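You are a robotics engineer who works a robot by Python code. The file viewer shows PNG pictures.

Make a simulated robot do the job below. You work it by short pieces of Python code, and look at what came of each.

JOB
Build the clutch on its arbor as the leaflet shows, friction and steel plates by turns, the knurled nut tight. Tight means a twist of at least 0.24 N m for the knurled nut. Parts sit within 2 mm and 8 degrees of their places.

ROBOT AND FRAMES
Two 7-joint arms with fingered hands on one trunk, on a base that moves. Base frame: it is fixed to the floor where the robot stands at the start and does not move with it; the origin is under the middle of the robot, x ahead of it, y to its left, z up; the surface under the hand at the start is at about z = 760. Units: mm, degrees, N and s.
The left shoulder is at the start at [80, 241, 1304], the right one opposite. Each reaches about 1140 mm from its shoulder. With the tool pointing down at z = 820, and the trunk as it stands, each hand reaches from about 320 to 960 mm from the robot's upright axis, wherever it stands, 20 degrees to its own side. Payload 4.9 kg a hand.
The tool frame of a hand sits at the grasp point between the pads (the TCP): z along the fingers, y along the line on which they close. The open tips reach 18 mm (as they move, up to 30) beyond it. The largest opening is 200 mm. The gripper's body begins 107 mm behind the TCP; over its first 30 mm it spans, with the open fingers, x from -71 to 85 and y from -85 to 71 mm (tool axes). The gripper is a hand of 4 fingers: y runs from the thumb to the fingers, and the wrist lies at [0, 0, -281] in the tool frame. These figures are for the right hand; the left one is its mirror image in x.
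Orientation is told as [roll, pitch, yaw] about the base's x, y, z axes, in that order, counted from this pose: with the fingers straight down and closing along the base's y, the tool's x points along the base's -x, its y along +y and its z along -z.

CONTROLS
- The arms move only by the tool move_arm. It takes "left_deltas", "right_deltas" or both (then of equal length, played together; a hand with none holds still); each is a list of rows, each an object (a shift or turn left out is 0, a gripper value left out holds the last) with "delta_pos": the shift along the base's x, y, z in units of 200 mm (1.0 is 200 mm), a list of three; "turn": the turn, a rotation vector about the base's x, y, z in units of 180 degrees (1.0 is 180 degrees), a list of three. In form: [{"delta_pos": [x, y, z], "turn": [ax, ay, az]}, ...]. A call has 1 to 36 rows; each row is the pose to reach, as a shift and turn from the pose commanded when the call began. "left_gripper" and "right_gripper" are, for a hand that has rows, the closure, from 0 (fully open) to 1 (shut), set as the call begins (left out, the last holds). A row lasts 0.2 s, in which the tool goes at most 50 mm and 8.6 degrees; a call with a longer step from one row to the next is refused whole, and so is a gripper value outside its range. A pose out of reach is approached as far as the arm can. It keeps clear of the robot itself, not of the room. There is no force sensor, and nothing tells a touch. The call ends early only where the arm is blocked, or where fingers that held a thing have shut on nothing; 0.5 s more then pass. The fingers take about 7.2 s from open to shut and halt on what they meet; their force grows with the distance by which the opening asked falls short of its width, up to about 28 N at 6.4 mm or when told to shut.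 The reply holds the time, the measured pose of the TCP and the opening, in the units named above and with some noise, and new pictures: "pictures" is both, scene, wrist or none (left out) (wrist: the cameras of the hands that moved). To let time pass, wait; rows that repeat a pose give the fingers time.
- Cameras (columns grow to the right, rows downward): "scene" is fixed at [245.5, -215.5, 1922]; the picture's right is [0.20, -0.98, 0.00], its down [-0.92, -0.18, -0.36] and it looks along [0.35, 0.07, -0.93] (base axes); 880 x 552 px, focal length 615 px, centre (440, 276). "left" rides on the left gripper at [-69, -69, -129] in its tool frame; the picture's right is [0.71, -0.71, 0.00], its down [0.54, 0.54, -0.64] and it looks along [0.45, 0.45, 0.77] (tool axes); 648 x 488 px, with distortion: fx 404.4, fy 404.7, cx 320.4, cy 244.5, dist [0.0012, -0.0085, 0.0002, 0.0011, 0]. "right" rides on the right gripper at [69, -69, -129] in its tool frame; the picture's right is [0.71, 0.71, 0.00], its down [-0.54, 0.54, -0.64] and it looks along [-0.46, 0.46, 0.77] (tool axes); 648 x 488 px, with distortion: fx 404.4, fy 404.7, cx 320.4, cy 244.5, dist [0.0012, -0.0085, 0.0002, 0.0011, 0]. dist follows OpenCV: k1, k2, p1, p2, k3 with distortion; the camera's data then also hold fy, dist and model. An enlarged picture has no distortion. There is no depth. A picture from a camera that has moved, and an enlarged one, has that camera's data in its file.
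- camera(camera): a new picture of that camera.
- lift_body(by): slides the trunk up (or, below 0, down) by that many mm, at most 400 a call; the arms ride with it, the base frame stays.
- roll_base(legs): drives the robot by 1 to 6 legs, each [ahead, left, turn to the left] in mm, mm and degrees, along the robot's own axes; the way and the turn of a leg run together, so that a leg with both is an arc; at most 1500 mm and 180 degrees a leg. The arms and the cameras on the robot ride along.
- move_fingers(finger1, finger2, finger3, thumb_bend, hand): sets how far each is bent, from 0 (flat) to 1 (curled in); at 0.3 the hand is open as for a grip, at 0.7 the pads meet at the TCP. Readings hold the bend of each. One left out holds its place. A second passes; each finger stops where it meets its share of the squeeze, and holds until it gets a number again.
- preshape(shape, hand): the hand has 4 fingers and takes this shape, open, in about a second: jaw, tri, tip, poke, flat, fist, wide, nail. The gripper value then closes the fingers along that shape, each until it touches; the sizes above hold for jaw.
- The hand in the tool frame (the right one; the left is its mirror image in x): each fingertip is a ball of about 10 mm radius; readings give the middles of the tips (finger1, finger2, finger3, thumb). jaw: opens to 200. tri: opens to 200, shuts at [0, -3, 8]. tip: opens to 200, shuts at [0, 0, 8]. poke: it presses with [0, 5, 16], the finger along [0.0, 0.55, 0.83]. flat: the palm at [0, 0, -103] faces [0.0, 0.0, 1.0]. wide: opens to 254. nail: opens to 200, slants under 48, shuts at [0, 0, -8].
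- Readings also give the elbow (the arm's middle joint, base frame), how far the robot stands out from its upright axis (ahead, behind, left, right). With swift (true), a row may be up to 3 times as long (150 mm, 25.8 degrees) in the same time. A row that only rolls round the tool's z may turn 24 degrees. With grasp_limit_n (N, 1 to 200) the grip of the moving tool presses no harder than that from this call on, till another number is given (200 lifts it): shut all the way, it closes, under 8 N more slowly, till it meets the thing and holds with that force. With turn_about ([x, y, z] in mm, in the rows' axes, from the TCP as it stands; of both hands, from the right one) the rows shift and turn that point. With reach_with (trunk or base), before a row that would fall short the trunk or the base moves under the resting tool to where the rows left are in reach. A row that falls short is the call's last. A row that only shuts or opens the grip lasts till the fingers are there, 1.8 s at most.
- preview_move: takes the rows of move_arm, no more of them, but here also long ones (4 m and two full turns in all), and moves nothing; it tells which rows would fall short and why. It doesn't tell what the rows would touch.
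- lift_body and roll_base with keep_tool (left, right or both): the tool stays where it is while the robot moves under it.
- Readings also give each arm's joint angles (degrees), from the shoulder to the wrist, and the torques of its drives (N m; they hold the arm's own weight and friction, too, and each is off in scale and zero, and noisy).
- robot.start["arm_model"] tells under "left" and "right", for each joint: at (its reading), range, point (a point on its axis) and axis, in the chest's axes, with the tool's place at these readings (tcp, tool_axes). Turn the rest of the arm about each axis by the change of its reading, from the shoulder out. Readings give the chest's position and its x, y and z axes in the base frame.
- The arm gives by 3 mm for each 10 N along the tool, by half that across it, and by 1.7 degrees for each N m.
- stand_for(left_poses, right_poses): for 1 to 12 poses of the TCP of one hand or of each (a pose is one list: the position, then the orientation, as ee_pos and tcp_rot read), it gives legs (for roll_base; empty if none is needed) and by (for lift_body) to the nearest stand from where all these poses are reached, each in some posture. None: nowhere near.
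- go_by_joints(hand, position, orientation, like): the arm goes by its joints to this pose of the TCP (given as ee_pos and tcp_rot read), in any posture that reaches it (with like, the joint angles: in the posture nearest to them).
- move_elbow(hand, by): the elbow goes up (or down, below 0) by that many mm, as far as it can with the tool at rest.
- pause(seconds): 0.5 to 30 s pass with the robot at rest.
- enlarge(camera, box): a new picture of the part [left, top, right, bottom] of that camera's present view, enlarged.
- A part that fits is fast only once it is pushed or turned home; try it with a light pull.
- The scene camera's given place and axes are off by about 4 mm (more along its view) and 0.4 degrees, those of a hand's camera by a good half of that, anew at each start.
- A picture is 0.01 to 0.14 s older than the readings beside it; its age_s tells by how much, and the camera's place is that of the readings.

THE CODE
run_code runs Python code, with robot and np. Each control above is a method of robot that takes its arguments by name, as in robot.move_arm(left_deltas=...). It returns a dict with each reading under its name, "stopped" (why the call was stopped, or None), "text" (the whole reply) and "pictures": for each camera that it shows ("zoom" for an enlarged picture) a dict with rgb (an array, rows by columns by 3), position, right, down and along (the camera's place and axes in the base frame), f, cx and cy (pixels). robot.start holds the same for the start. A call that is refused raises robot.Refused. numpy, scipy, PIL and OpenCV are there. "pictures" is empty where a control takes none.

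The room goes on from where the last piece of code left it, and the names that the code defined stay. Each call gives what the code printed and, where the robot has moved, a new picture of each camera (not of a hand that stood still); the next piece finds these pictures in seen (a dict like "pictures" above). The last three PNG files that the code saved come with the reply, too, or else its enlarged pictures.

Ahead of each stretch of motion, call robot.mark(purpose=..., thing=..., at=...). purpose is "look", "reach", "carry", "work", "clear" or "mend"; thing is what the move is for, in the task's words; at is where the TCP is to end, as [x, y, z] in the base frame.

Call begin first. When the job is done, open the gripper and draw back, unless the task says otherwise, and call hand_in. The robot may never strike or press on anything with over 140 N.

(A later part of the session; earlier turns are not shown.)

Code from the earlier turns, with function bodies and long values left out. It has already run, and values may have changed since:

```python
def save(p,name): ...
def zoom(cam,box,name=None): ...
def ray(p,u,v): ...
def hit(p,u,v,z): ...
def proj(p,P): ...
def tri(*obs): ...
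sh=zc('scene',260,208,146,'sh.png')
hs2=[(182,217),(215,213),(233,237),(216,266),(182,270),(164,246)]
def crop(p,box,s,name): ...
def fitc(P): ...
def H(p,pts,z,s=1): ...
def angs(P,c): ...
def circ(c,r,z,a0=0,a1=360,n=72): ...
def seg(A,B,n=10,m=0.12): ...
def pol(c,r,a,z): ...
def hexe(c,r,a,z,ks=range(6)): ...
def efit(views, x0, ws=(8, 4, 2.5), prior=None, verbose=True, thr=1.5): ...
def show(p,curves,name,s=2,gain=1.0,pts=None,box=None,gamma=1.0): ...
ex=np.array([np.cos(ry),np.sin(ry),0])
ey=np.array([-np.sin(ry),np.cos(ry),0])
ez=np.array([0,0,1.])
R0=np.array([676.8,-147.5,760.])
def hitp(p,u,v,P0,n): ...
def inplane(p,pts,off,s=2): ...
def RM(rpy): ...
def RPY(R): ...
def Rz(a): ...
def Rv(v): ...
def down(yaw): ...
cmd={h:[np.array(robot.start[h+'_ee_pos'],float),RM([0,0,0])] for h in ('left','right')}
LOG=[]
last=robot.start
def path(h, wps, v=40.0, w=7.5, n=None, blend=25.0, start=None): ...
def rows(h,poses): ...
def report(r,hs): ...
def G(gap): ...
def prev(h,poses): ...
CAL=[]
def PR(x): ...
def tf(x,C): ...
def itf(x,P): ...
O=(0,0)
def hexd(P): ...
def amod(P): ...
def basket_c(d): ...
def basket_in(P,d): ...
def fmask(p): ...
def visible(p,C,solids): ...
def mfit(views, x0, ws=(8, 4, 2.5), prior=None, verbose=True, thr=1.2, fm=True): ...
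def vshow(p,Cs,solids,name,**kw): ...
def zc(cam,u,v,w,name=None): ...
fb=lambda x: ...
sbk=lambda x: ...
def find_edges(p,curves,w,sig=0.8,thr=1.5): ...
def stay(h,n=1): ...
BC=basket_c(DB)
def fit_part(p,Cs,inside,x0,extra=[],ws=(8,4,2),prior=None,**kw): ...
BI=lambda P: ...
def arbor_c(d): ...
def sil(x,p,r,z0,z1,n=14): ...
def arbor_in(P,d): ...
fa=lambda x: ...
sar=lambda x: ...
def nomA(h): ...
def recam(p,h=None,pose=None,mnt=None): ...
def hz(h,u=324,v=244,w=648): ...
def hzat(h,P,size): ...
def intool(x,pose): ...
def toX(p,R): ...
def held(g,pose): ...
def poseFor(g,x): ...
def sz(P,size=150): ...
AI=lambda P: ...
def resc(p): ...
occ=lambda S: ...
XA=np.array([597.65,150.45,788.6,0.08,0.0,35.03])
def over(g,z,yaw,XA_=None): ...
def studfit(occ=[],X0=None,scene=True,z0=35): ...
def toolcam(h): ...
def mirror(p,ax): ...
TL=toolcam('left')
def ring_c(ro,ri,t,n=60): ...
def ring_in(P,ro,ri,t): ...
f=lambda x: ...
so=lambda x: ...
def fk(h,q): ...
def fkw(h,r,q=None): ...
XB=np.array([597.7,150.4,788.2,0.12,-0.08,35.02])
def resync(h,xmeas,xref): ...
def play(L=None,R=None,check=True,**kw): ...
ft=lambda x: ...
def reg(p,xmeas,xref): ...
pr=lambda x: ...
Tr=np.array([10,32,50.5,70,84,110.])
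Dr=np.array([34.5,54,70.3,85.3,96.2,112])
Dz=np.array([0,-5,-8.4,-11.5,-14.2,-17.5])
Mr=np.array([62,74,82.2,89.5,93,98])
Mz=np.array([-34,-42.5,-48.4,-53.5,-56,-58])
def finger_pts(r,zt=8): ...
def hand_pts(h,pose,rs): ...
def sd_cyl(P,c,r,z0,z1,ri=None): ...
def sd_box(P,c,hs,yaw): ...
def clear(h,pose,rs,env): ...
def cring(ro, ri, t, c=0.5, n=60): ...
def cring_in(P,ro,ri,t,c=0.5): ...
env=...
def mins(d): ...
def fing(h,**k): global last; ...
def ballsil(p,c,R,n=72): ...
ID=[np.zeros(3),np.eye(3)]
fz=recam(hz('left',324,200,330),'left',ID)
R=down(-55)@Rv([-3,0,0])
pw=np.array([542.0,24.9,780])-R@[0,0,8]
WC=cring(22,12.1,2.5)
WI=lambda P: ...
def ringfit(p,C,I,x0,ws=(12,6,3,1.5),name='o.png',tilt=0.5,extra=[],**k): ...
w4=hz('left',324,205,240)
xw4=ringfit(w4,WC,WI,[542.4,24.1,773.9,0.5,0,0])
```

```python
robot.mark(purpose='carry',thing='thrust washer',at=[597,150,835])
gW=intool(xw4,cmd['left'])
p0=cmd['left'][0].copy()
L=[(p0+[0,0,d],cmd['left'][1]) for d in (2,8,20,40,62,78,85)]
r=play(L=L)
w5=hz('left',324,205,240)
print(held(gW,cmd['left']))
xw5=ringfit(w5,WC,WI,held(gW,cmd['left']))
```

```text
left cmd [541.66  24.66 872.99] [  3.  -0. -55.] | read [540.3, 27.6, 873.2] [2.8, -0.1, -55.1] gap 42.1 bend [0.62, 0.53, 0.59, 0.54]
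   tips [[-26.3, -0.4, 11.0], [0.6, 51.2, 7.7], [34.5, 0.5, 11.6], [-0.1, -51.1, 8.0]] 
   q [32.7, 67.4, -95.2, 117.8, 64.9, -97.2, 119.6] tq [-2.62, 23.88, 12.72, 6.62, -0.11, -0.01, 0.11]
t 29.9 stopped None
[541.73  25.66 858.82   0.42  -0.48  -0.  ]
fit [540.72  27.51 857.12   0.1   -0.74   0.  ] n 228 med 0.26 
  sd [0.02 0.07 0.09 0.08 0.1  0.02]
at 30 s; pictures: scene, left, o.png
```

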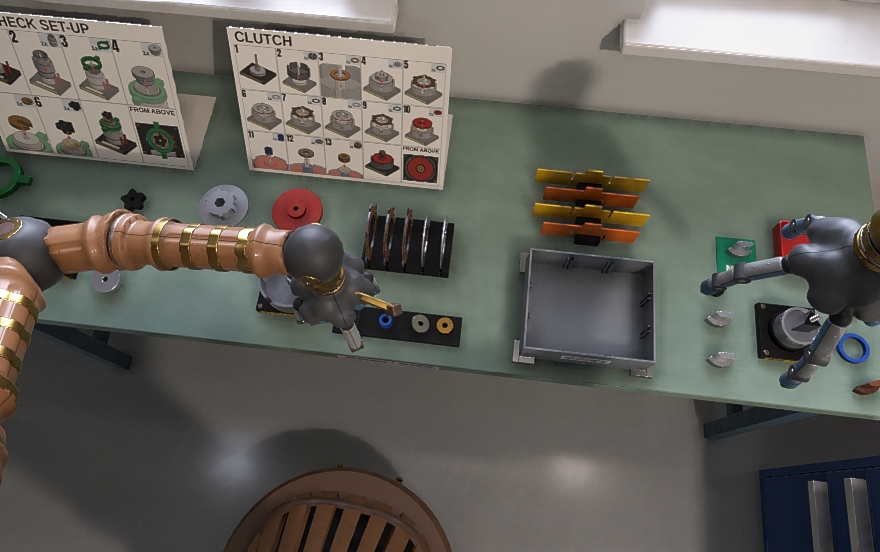

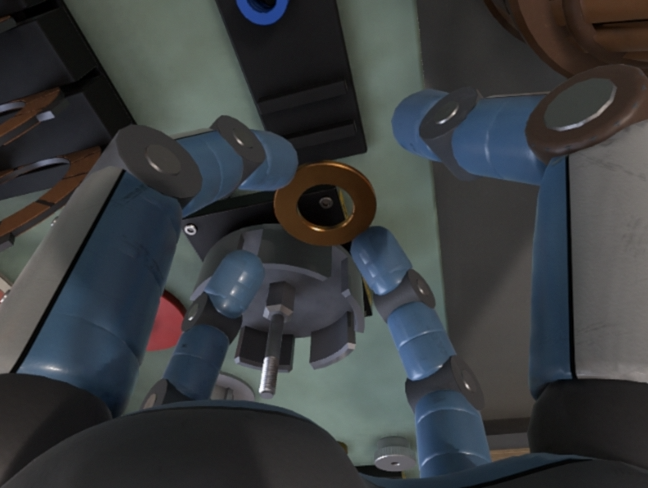

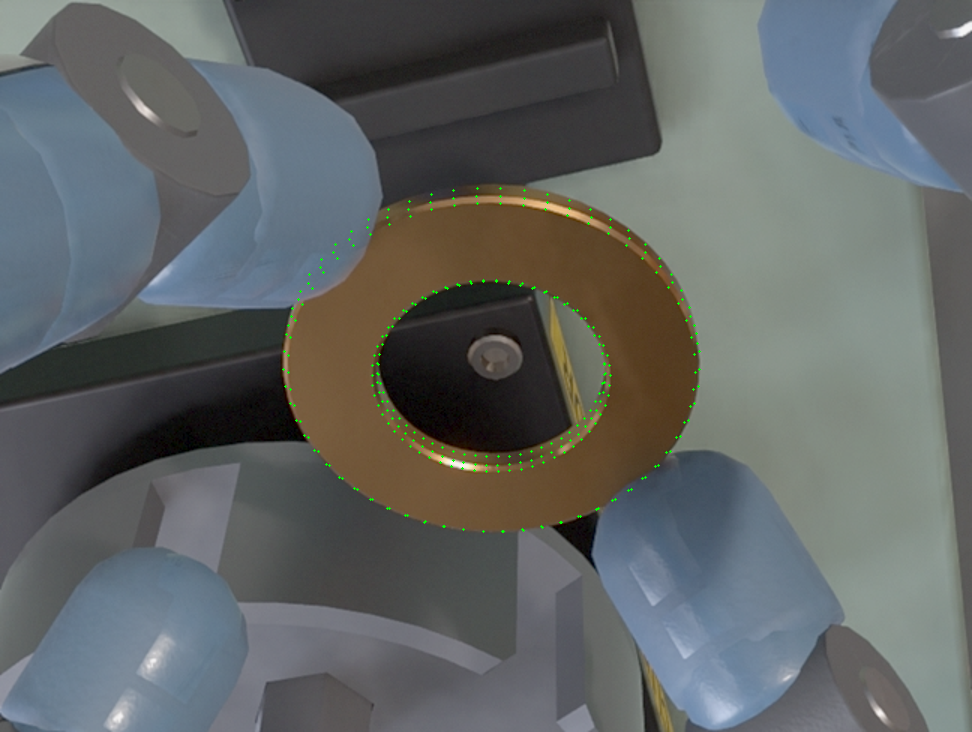

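```python
def basketfit(occ=[],h='left',ws=(10,5,2.5),name=None):
    q=hzat(h,XB[:3]+[0,0,20],140)
    ex_=[lambda S:AI(itf(XA,S))]+occ
    x=fit_part(q,BC,BI,XB,extra=ex_,ws=ws)
    if name: vshow(q,[tf(x,c) for c in BC],[lambda S:BI(itf(x,S))]+ex_,name,gamma=.7,s=1.5)
    CAL.append((h,[c.copy() for c in cmd[h]],x.copy(),last[h+'_ee_pos'],last[h+'_tcp_rot']))
    return x,q
xb9,_=basketfit([lambda S:WI(itf(xw5,S))])
gW=intool(xw5,cmd['left']); R=cmd['left'][1]
def at(g,P,R): return np.array(P,float)-R@g[0],R
c=xb9[:2]
ENV={'basket':env['basket'],'stud':lambda P:sd_cyl(P,XB,5,788,878.6),'table':env['table']}
L=path('left',[at(gW,[548,45,893],R),at(gW,[*c,896],R),at(gW,[*c,884],R)],v=25,blend=12)
print([min(mins(clear('left',q,[27,51,35,51],ENV)).values()) for q in L])
r=play(L=L)
w6=hz('left',324,205,240); xw6=ringfit(w6,WC,WI,held(gW,cmd['left']))
xb10,_=basketfit([lambda S:WI(itf(xw6,S))],name='o2.png')
```

```text
fit [597.34 149.5  788.24   0.28  -0.24  34.96] n 300 med 0.14 
  sd [0.02 0.04 0.04 0.02 0.02 0.01]
[50.0, 59.8, 49.3, 33.6, 25.2, 24.3, 23.3, 18.7]
left cmd [598.27 146.65 899.87] [  3.   0. -55.] | read [597.2, 147.9, 901.0] [2.7, 0.0, -55.1] gap 42.1 bend [0.62, 0.53, 0.59, 0.54]
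   tips [[-26.3, -0.4, 11.0], [0.6, 51.2, 7.7], [34.5, 0.5, 11.6], [-0.1, -51.1, 8.0]] 
   q [46.1, 71.4, -93.5, 116.4, 68.9, -95.7, 104.7] tq [-1.62, 25.71, 13.06, 5.91, -0.2, 0.04, 0.06]
t 31.9 stopped None
fit [597.34 149.54 883.93   0.12  -0.72  -0.  ] n 233 med 0.29 
  sd [0.02 0.08 0.11 0.09 0.11 0.02]
fit [596.62 149.34 787.72   0.2   -0.34  34.98] n 240 med 0.12 
  sd [0.01 0.02 0.04 0.03 0.03 0.01]
at 32 s; pictures: scene, left, o.png, o2.png
```

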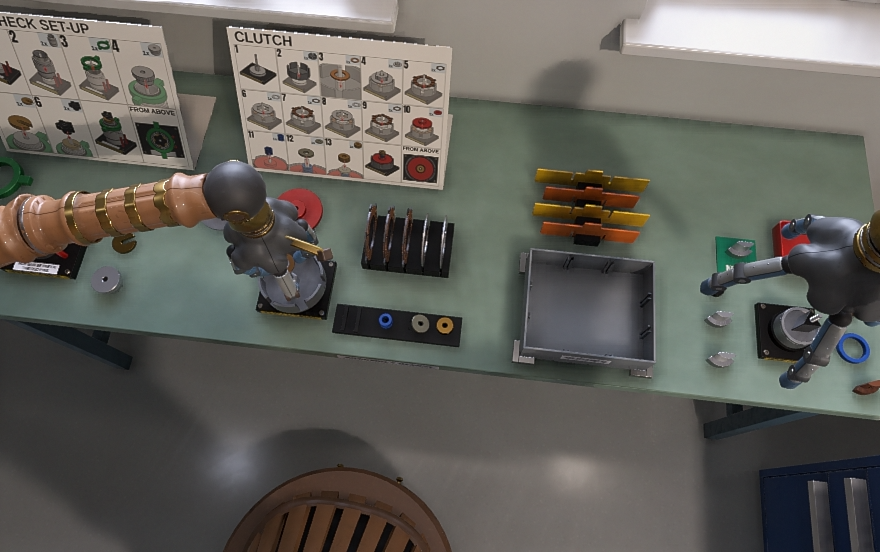

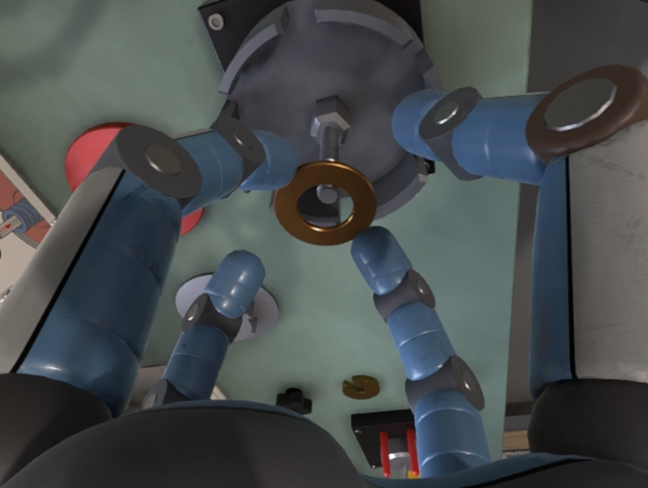

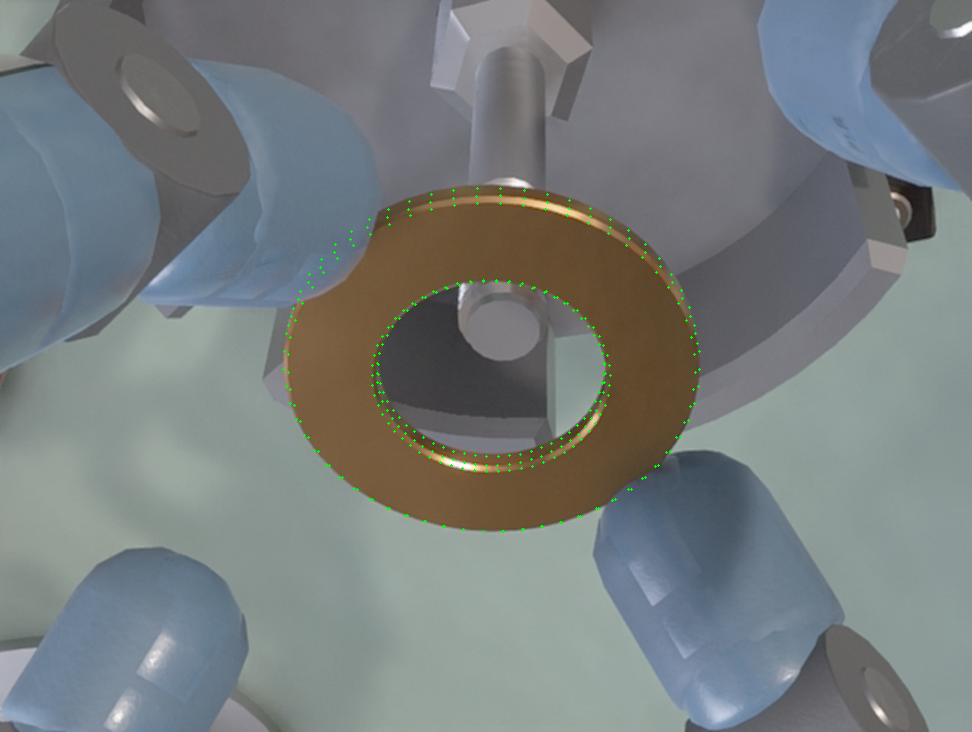

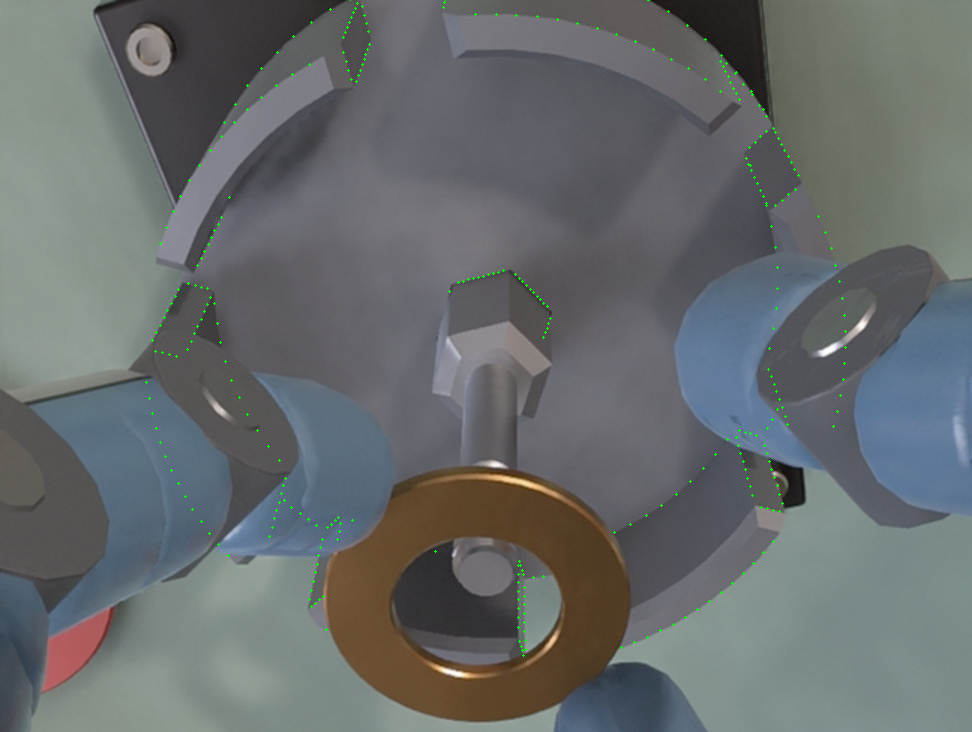

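```python
from scipy.spatial import cKDTree
pc=[]
for rr_ in np.linspace(55.8,62,8):
    for a in np.arange(0,360,0.5):
        lat=rr_*np.sin(np.radians(abs((a+30)%60-30)))
        if lat>7.9: pc.append(pol(O,rr_,a,38-max(0,11-lat,57.8-rr_)))
pc=np.array(pc); 
def rim_env(x):
    T=cKDTree(tf(x,pc)); return lambda P:T.query(P[:,:3])[0]
gW=intool(xw6,cmd['left']); c=tf(xb10,np.array([0,0,30.]))[:2]
E={'rim':rim_env(xb10)}
for z in (830,828,826,824): print(z,clear('left',at(gW,[*c,z],R),[27,51,35,51],E))
r=play(L=path('left',[at(gW,[*c,828],R)],v=16))
w7=hz('left',324,205,240); xw7=ringfit(w7,WC,WI,held(gW,cmd['left']),extra=[lambda S:AI(itf(xb10,S))])
xb11,_=basketfit([lambda S:WI(itf(xw7,S))])
print(tf(xb11,np.array([0,0,30.])))
```

```text
830 {'rim': [13.5, 7.9, 14.1, 3.8, 119.5]}
828 {'rim': [11.6, 6.2, 12.4, 2.3, 117.5]}
826 {'rim': [9.7, 4.6, 10.7, 0.7, 115.5]}
824 {'rim': [7.9, 3.0, 9.0, -0.7, 113.5]}
left cmd [597.38 146.35 843.94] [  3.   0. -55.] | read [597.0, 149.0, 845.6] [2.8, 0.0, -55.1] gap 42.0 bend [0.62, 0.53, 0.59, 0.54]
   tips [[-26.3, -0.4, 11.0], [0.6, 51.2, 7.7], [34.5, 0.5, 11.6], [0.3, -50.0, 8.0]] 
   q [46.6, 68.2, -98.2, 113.9, 64.0, -92.1, 103.5] tq [-1.98, 23.8, 12.55, 6.93, -0.22, 0.09, 0.05]
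t 33.2 stopped None
fit [596.42 149.21 828.03   0.08  -0.72  -0.  ] n 208 med 0.31 
  sd [0.02 0.09 0.11 0.12 0.12 0.02]
fit [596.86 148.94 787.22   0.13  -0.4   34.9 ] n 255 med 0.13 
  sd [0.01 0.02 0.03 0.03 0.03 0.01]
[596.65 148.87 817.22]
at 33 s; pictures: scene, left, o.png
```

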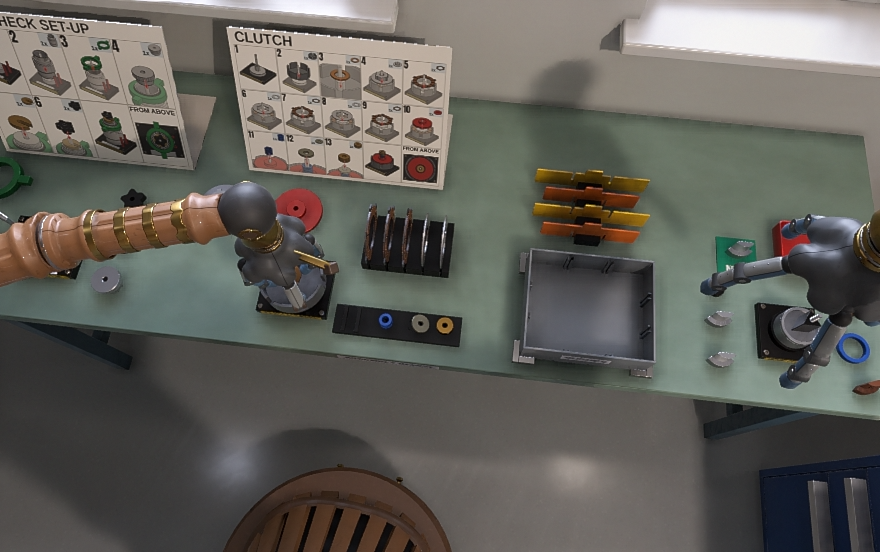

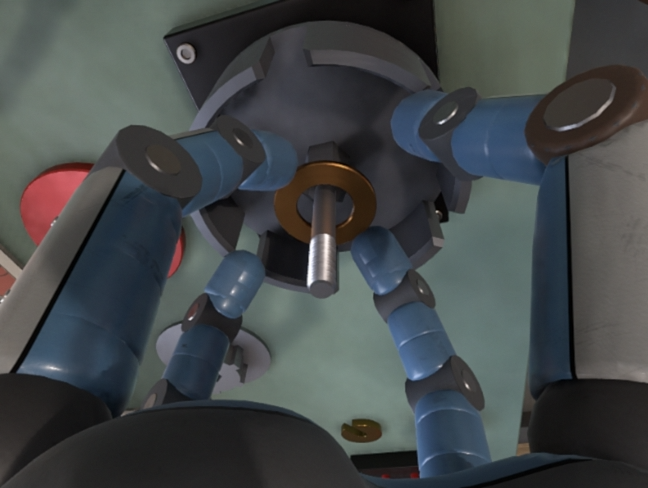

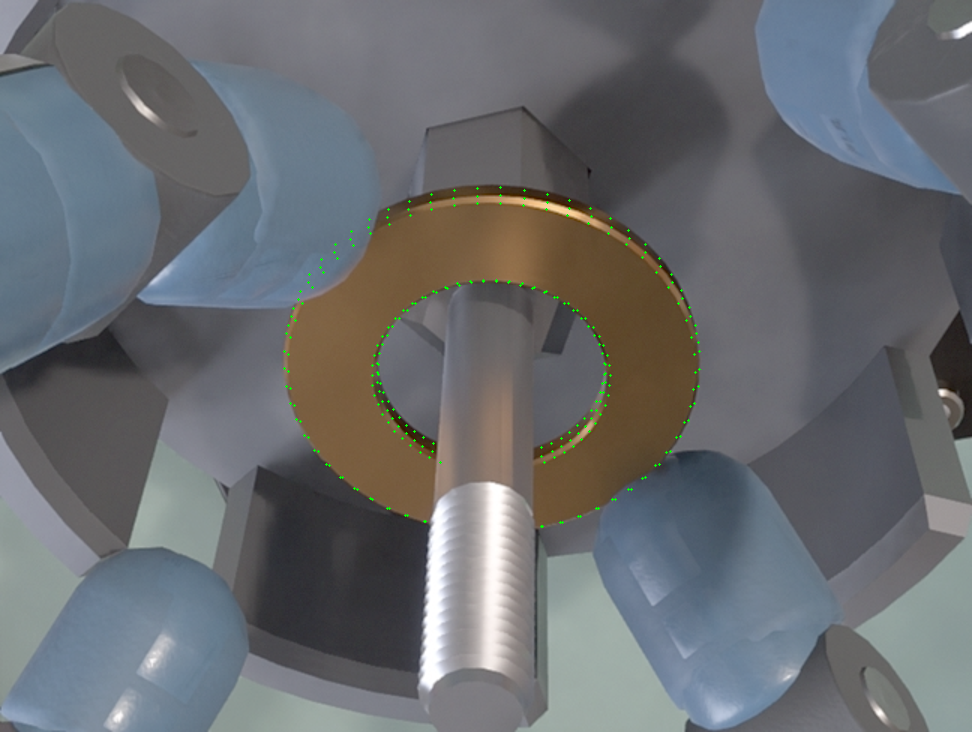

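```python
robot.mark(purpose='clear',thing='thrust washer',at=[597.4,146.4,844])
r=fing('left',finger1=0.57,finger3=0.54)
w8=hzat('left',XB[:3]+[0,0,15],75)
xw8=ringfit(w8,WC,WI,[*xb11[:2],xb11[2]+5,0.1,-0.4,0],extra=[lambda S:AI(itf(xb11,S))])
hub1=hz('left',215,355,150); show(hub1,[],'o2.png',s=1.5,gamma=.7)
```

```text
left cmd [597.38 146.35 843.94] [  3.   0. -55.] | read [597.0, 148.8, 845.9] [2.8, 0.0, -55.1] gap 46.9 bend [0.59, 0.53, 0.55, 0.54]
   tips [[-35.9, 0.0, 11.0], [0.6, 51.2, 7.7], [45.5, -0.3, 10.9], [0.3, -50.0, 8.0]] 
   q [46.7, 68.2, -98.2, 114.0, 64.0, -92.1, 103.5] tq [-2.33, 24.44, 12.58, 6.74, -0.15, 0.06, 0.04]
t 34.4 stopped None
fit [596.71 149.72 792.62   0.51  -0.5   -0.  ] n 207 med 0.3 
  sd [0.02 0.07 0.11 0.14 0.11 0.02]
at 34 s; pictures: scene, left, o.png, o2.png
```

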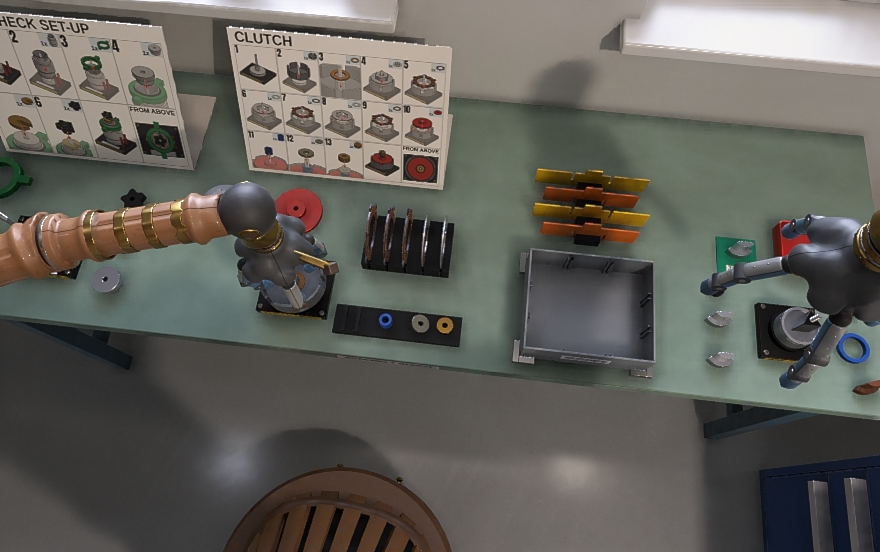

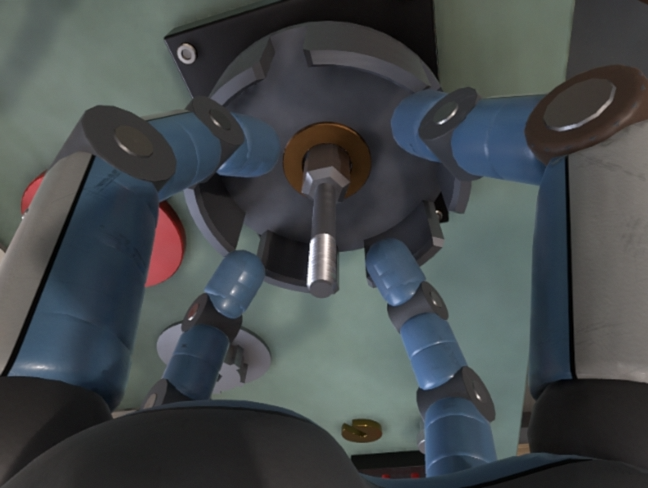

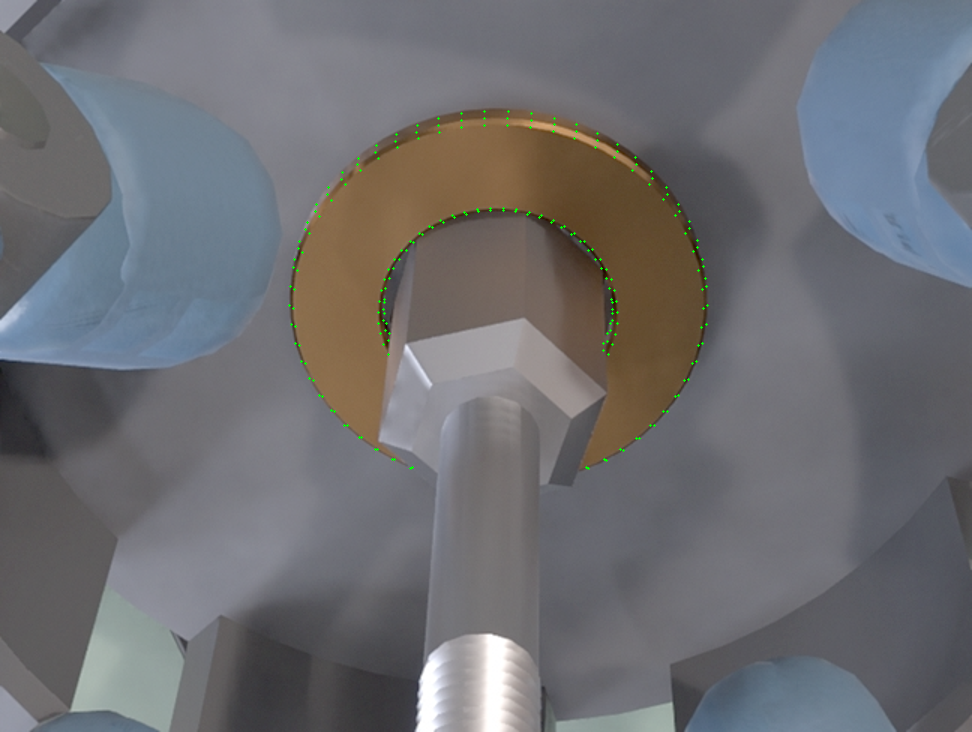

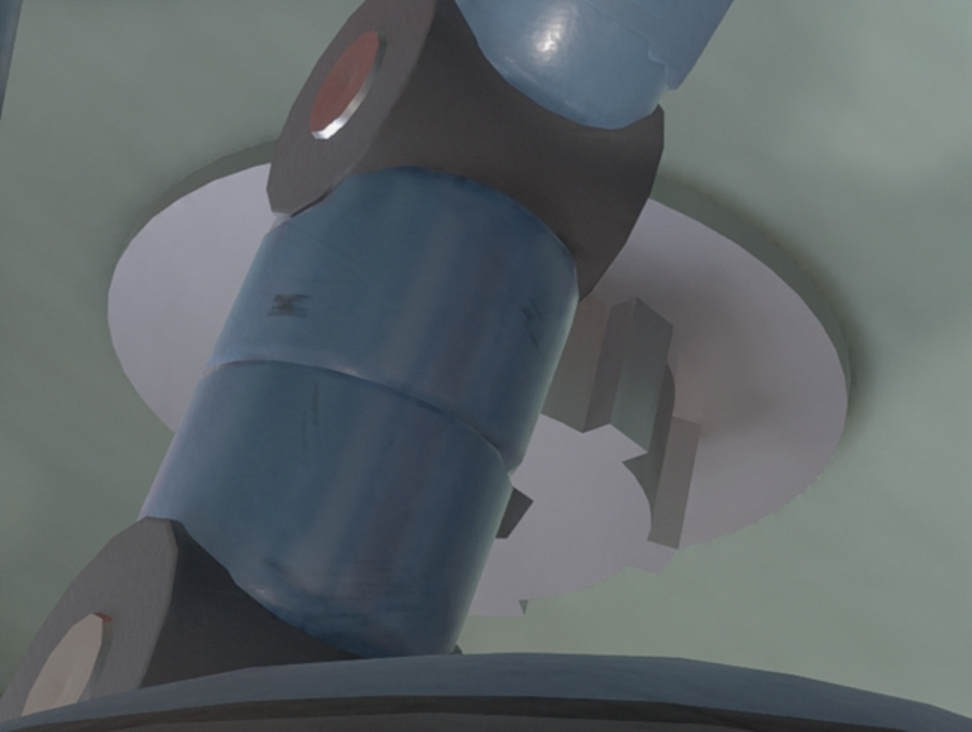

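```python
def spline_outline(rb,rs,hw,z,n=10):
    C=[]; b=np.degrees(np.arcsin(hw/rb)); x0=np.sqrt(rb*rb-hw*hw)
    for k in range(6):
        Q=Rz(60*k); C.append(circ(O,rb,z,60*k+b+2,60*k+58-b,n))
        C.append(seg([rs,-hw,z],[rs,hw,z],5,.18)@Q.T)
        for s in (-1,1): C.append(seg([x0,s*hw,z],[rs,s*hw,z],4,.22)@Q.T)
    return C
def spline_in(P,rb,rs,hw):
    r=np.hypot(P[...,0],P[...,1]); a=np.radians(amod(P))
    return (r<rb)|((r*np.cos(a)<rs)&(r*np.sin(a)<hw))
def hub_c(d):
    Rf,t,rb,rs,hw,Ht,rh=d; x0=np.sqrt(rb*rb-hw*hw)
    C=[circ(O,Rf,t,0,356,90),circ(O,Rf,0,0,356,90)]+spline_outline(rb,rs,hw,Ht)+spline_outline(rb,rs,hw,t)+hexe(O,rh,30,Ht)
    for k in range(6):
        for s in (-1,1):
            for x in (x0,rs): C.append(seg([x,s*hw,t],[x,s*hw,Ht],6)@Rz(60*k).T)
    return C
def hub_in(P,d):
    Rf,t,rb,rs,hw,Ht,rh=d; r=np.hypot(P[...,0],P[...,1]); z=P[...,2]; e=.08
    return (z>e)&(hexd(P)>.866*rh+e)&(((r<Rf-e)&(z<t-e))|((z<Ht-e)&spline_in(P,rb-e,rs-e,hw-e)))
shc=resc(sh); hub1r=reg(hub1,xb11,XB)
c=fitc(H(shc,hs2,783.5))[0]; print(c)
fh=lambda x:[tf(x,C) for C in hub_c(x[6:])]; soh=lambda x:[lambda S:hub_in(itf(x,S),x[6:])]
xh=mfit([(shc,fh,soh)],[*c,758.5,0,0,20.5,53,4,27,31.5,4,25,12],ws=(6,4,2,1.5),prior=lambda x:[(x[2]-758.5)*20,x[3]*30,x[4]*30],fm=False)
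vshow(shc,fh(xh),soh(xh),'o.png',s=3,box=[50,120,390,420])
vshow(hub1r,fh(xh),soh(xh),'o2.png',s=1.5)
```

```text
[739.6  355.46]
fit [739.91 356.09 758.5    0.01  -0.01  21.95  53.02   4.24  28.02  32.58   4.04  24.19  11.92] n 459 med 0.1 
  sd [0.03 0.03 0.01 0.02 0.01 0.02 0.01 0.07 0.01 0.01 0.01 0.06 0.02]
at 34 s; pictures: o.png, o2.png
```

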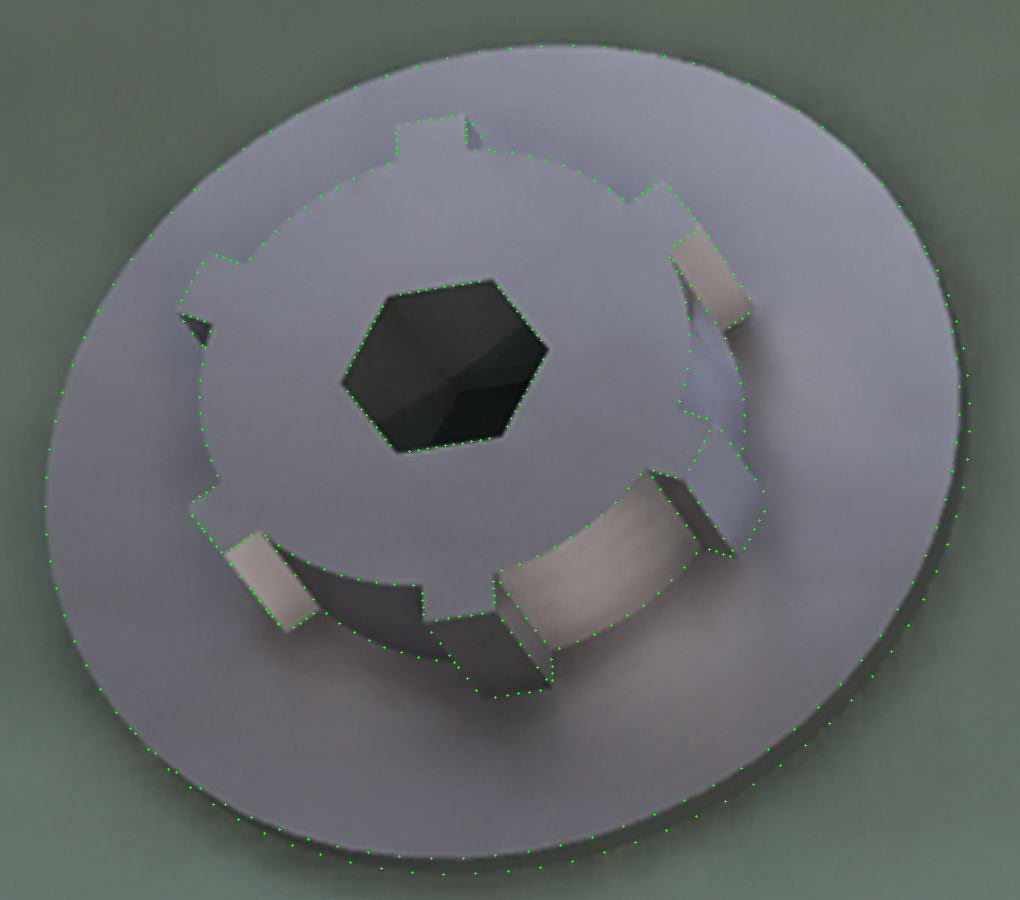

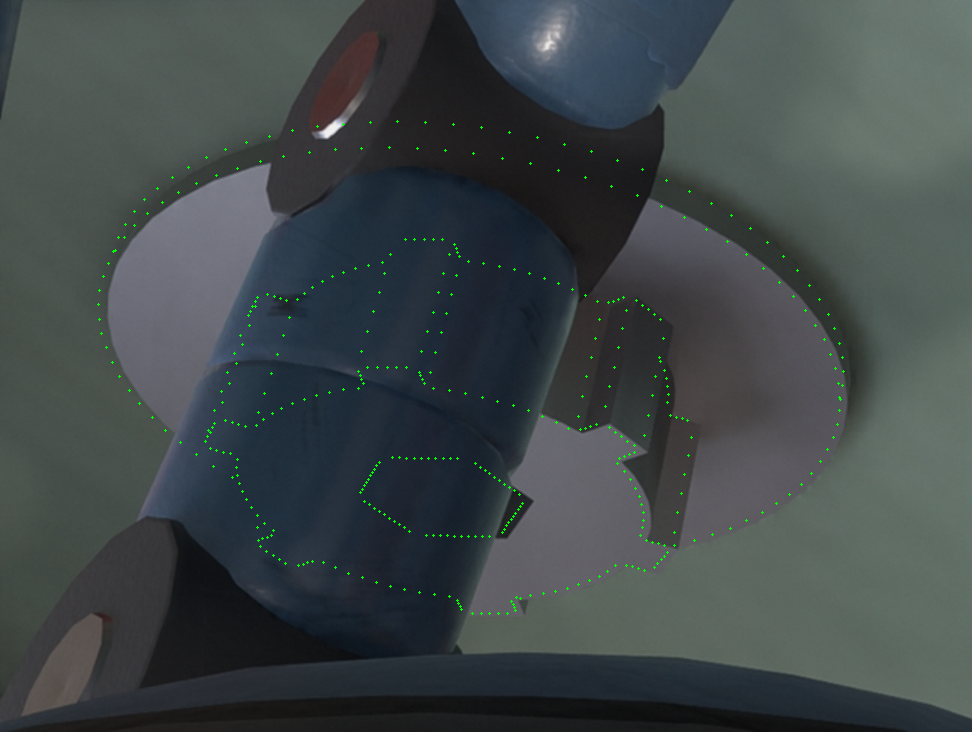

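```python
print('tip29',hitp(TL,231,131,np.array([0,-10.2,0]),np.array([0,1,0])),hitp(TL,160,157,np.array([0,-12,0]),np.array([0,1,0])))
def finger_pts(r):
    if r>120:
        T=np.array([r,-16.]);B=np.array([48,-112.]);D=B+(T-B)*.82;M=B+(T-B)*.51
    else:
        T=np.array([r,9.5]);D=np.array([np.interp(r,Tr,Dr),np.interp(r,Tr,Dz)]);M=np.array([np.interp(r,Tr,Mr),np.interp(r,Tr,Mz)]);B=np.array([48,-112.])
    S=[]
    for A_,B_,r0,r1 in ((T,D,10.8,12.5),(D,M,11,12),(M,B,13,15)):
        for t in np.linspace(0,1,10): S.append([*(A_*(1-t)+B_*t),0,r0*(1-t)+r1*t])
    for J,R_,w in ((D,11,10.5),(M,13,12)):
        for a in np.radians(np.arange(0,360,30)):
            for s in (-1,0,1): S.append([J[0]+(R_-1)*np.cos(a),J[1]+(R_-1)*np.sin(a),s*(w-1),1])
    return np.array(S)
def leaf(P): # both leaflets, as one leaning plane
    return np.maximum(-(((P[:,:3]-[874,-92,759])@ex)-0.29*(P[:,2]-759))*0.96,-((P[:,:3]-[874,-92,759])@ey))
ENV={'basket':lambda P:sd_cyl(P,XB,62,788,826.4),'stud':lambda P:sd_cyl(P,XB,5,788,878.6),'table':env['table'],'base':env['base'],'leaf':leaf,
     'red':lambda P:np.minimum(sd_cyl(P,(760,198),53,758,768),sd_cyl(P,(760,198),20,758,781)),
     'rack':lambda P:sd_box(P,R0+ex*55+ey*92+ez*60,[63,88,61],4.8),
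     'tray':lambda P:sd_box(P,np.array([562,-63,772.]),[30,125,14],4.8),
     'box':lambda P:sd_box(P,np.array([665,-450,800.]),[125,150,60],4.8)}
def chk(h,L,rs,skip=(),E=None):
    E=E or {k:v for k,v in ENV.items() if k not in skip}; m={}
    for q in L:
        for k,v in mins(clear(h,q,rs,E)).items(): m[k]=min(m.get(k,999),v)
    print('clear',{k:v for k,v in m.items() if v<60}); return min(m.values())
DH=[53,4,28,32.55,4.02,24,11.95]; HC=hub_c(DH); HI=lambda P:hub_in(P,DH)
p0=cmd['left'][0].copy(); Rh=down(-68.05); ph=np.array([738.7,355.0,789.5])
L=path('left',[(p0+[0,0,72],None),([650,225,915],None),(ph+[0,0,75],Rh),(ph+[0,0,22],Rh)],v=32,blend=18)
assert chk('left',L[1:],[52]*4)>5
robot.mark(purpose='reach',thing='clutch hub',at=[float(a) for a in ph])
r=play(L=L,lg=G(84),grasp_limit_n=25)
h1=hz('left',324,170,380); xh1=fit_part(h1,HC,HI,[738.7,355,758,0,0,21.95],ws=(10,5,2.5))
xh1d=mfit([(h1,fh,soh)],[*xh1,*DH],ws=(3,2),prior=lambda x:[(x[6]-53)*100])
vshow(h1,fh(xh1d),soh(xh1d),'o.png',s=1.5)
```

```text
tip29 [-50.21 -10.2   -8.1 ] [-63.73 -12.   -45.72]
clear {'basket': 39.5, 'stud': 18.0, 'table': 32.6, 'leaf': 30.5, 'red': 51.6, 'rack': 47.9}
left cmd [738.7 355.  811.5] [  0.     0.   -68.05] | read [736.7, 358.0, 813.0] [-0.3, -0.1, -67.8] gap 83.1 bend [0.53, 0.53, 0.53, 0.54]
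   tips [[-50.8, -0.4, 8.2], [0.3, 52.4, 7.2], [52.1, -0.3, 7.6], [-0.3, -51.1, 8.3]] 
   q [52.5, 71.3, -95.0, 83.9, 72.0, -83.2, 55.4] tq [-1.55, 31.05, 13.89, 5.42, -0.07, 0.06, 0.12]
t 37.6 stopped None
fit [738.36 354.67 757.45   0.1   -0.47  21.84] n 385 med 0.1 
  sd [0.01 0.02 0.03 0.03 0.03 0.02]
fit [738.35 354.65 757.76   0.12  -0.49  21.84  53.     3.7   27.99  32.54   4.02  23.76  11.92] n 384 med 0.1 
  sd [0.02 0.03 0.16 0.04 0.03 0.02 0.   0.13 0.01 0.02 0.01 0.13 0.01]
at 38 s; pictures: scene, left, o.png
```

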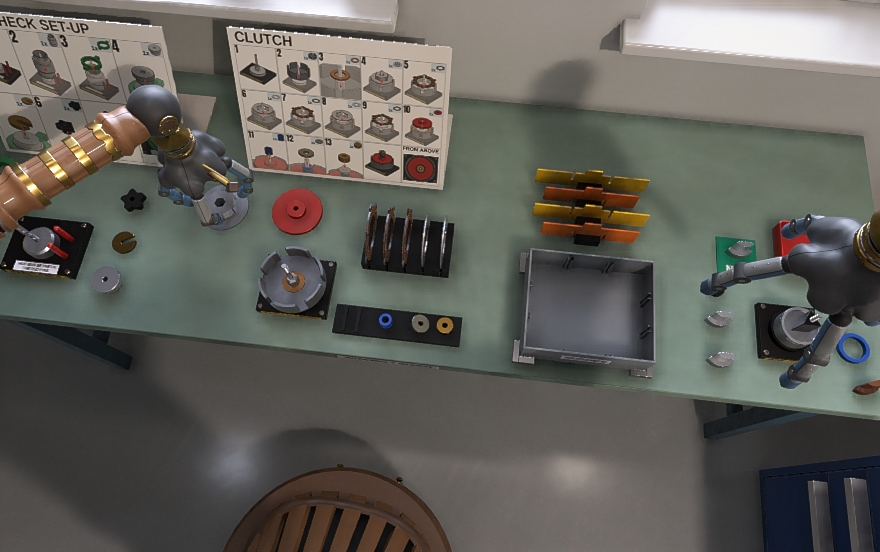

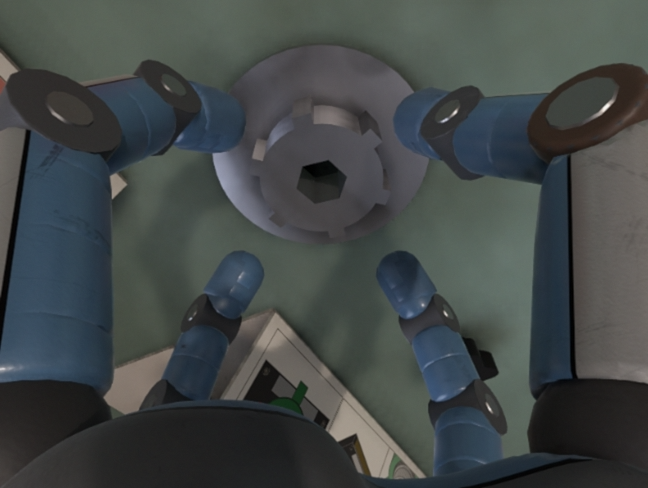

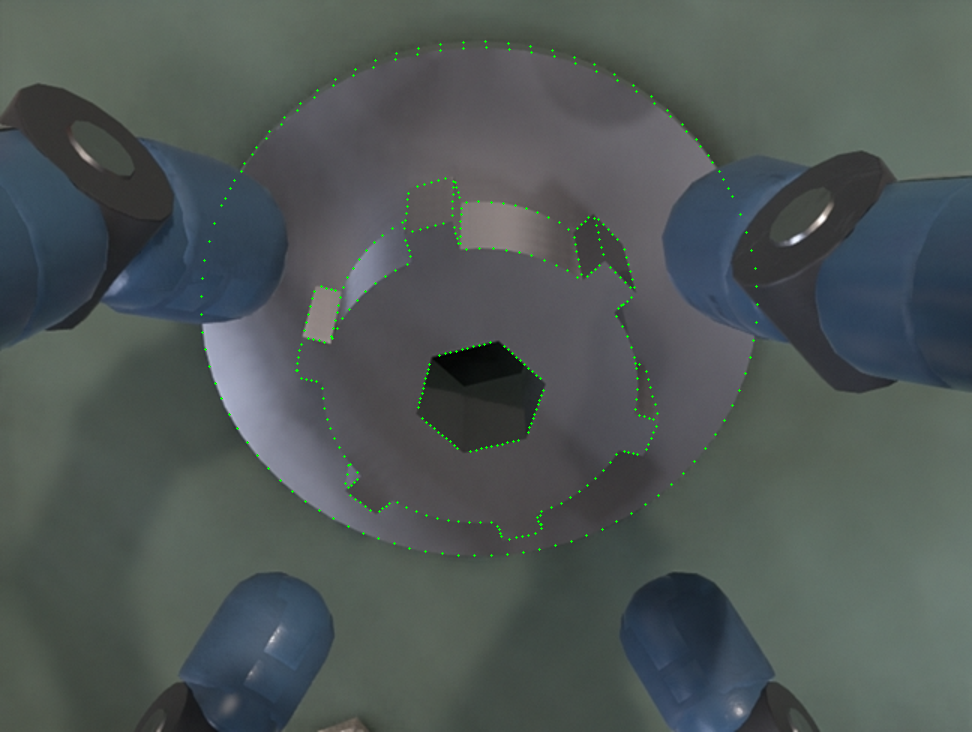

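```python
Tr=np.array([10,29,50.5,70,84,110.]); Dr=np.array([33,50.2,70.3,85.3,96.2,112]); Dz=np.array([-3,-7,-8.4,-11.5,-14.2,-17.5]); Mr=np.array([54,67,82.2,89.5,93,98]); Mz=np.array([-39,-44.5,-48.4,-53.5,-56,-58])
r=play(L=path('left',[([738.3,355.5,788],down(-68.1))],v=12),quiet=True)
r=play(L=stay('left'),lg=G(40))
h2=hz('left',324,200,380); xh2=fit_part(h2,HC,HI,xh1,ws=(10,5,2.5))
```

```text
left cmd [738.3 355.5 788. ] [  0.    0.  -68.1] | read [737.9, 356.8, 788.4] [-0.3, 0.0, -68.3] gap 57.6 bend [0.61, 0.58, 0.6, 0.58]
   tips [[-33.7, 0.1, 5.5], [0.6, 39.6, 7.7], [34.6, 0.3, 7.2], [0.4, -38.2, 8.8]] 
   q [52.1, 69.6, -95.8, 82.3, 70.5, -81.8, 54.3] tq [-1.62, 33.93, 15.75, 6.43, -0.12, 0.0, 0.08]
t 40.5 stopped None
fit [738.71 355.62 758.48   0.11  -0.47  21.93] n 292 med 0.11 
  sd [0.01 0.02 0.03 0.03 0.03 0.02]
at 41 s; pictures: scene, left, 118_zoom.png
```

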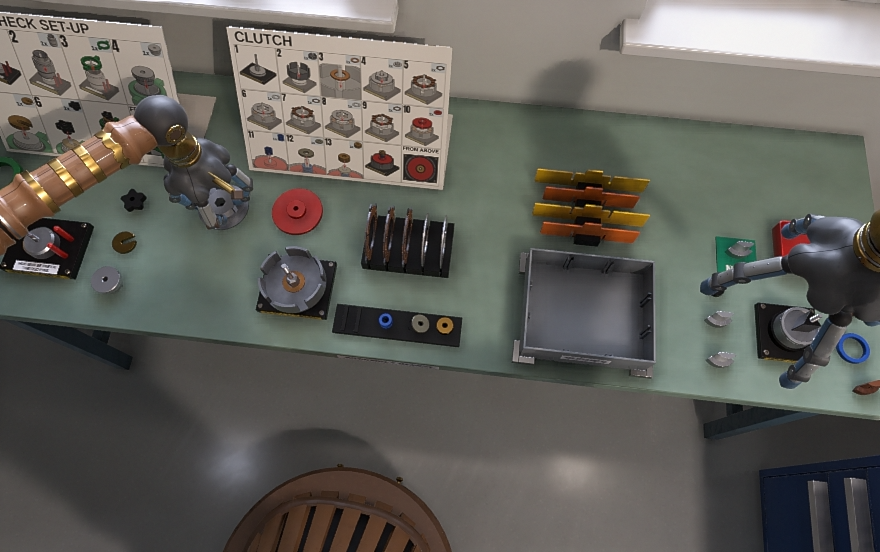

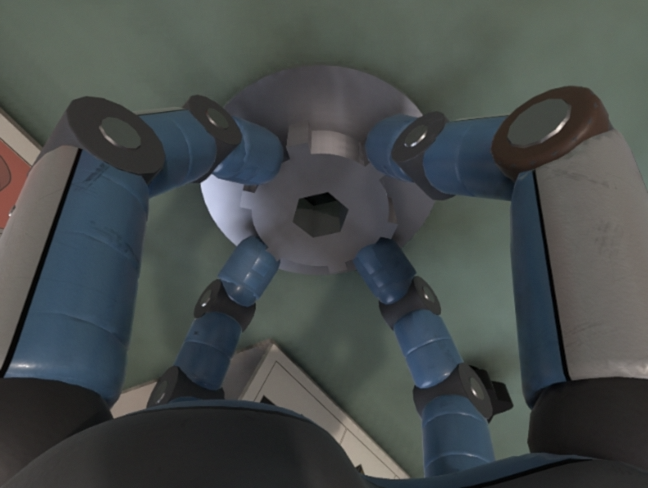

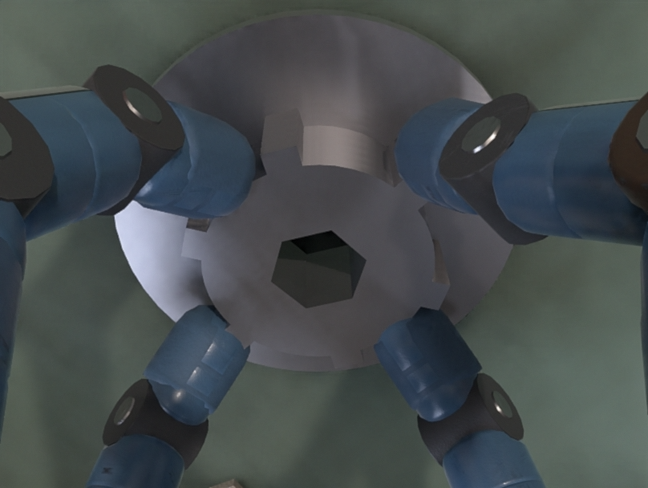

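```python
gH=intool(xh2,cmd['left'])
print('right reads',np.mean([r_['right_ee_pos'] for _,r_ in LOG],0),np.mean([r_['right_tcp_rot'] for _,r_ in LOG],0))
cmd['right'][0]=np.mean([r_['right_ee_pos'] for _,r_ in LOG],0)+[1.5,-1.8,-1.0]
robot.mark(purpose='carry',thing='clutch hub',at=[597,149,838])
r=robot.preshape(shape='tip',hand='right'); last=r; report(r,['right'])
tg=poseFor(gH,[596.3,149.0,884,0.13,-0.4,34.95]); p0=cmd['left'][0].copy()
L=path('left',[(p0+[0,0,70],None),([690,285,925],None),(tg[0]+[0,0,14],tg[1]),tg],v=30,blend=18)
Rr=path('right',[([728,-80,1000],down(4.8))],v=44,n=len(L)+3)
assert chk('left',L[1:],[42]*4)>5 and chk('right',Rr,[146,110,146,110])>20
r=play(L=L,R=Rr,rg=G(24))
h3=hz('left',324,200,380); xh3=fit_part(h3,HC,HI,held(gH,cmd['left']),ws=(10,5,2.5))
xb12,_=basketfit([lambda S:HI(itf(xh3,S))],name='o.png')
```

```text
right reads [ 607.29 -631.27 1118.64] [0.1 0.2 0. ]
right cmd [ 608.79 -633.07 1117.64] [0. 0. 0.] | read [607.5, -631.2, 1118.5] [0.1, 0.2, 0.0] gap 199.8 bend [0.0, 0.3, 0.0, 0.3]
   tips [[142.8, 0.5, -10.8], [-0.9, 108.9, 8.1], [-143.4, -0.7, -11.4], [0.4, -110.2, 8.2]] 
   q [79.8, 89.5, -76.8, 91.9, -90.1, 103.0, 102.1] tq [0.46, 39.08, 19.64, -2.41, 0.4, 0.02, 0.6]
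t 41.4 stopped None
clear {'stud': 31.1, 'table': 50.9, 'leaf': 41.4}
clear {'leaf': 59.3}
left cmd [595.95 148.83 913.52] [ -0.07  -0.04 -55.08] | read [593.6, 151.3, 916.2] [-0.4, -0.1, -55.4] gap 57.6 bend [0.61, 0.58, 0.6, 0.58]
   tips [[-33.7, 0.1, 5.5], [0.6, 39.6, 7.7], [34.6, 0.3, 7.2], [0.4, -38.2, 8.8]] 
   q [46.5, 72.6, -92.0, 116.0, 73.5, -95.6, 103.5] tq [-1.23, 26.59, 15.44, 6.52, -0.08, 0.06, 0.07]
right cmd [ 728.  -80. 1000.] [0.  0.  4.8] | read [725.0, -77.3, 1002.4] [-0.1, -0.2, 4.6] gap 24.3 bend [0.0, 0.65, 0.0, 0.65]
   tips [[145.8, 0.0, -13.0], [0.2, 21.4, 8.3], [-146.1, 0.2, -12.7], [0.0, -21.4, 8.1]] 
   q [29.4, 86.5, -88.4, 92.0, -94.0, 91.5, 147.9] tq [-0.38, 40.05, 19.74, -1.44, 0.53, 0.18, 0.44]
t 45.9 stopped None
fit [596.33 149.13 884.02   0.44  -0.38  35.28] n 300 med 0.1 
  sd [0.01 0.02 0.03 0.03 0.03 0.02]
fit [597.85 149.86 787.43   0.28  -0.4   35.3 ] n 146 med 0.15 
  sd [0.02 0.02 0.07 0.04 0.04 0.02]
at 46 s; pictures: scene, right, left, o.png
```

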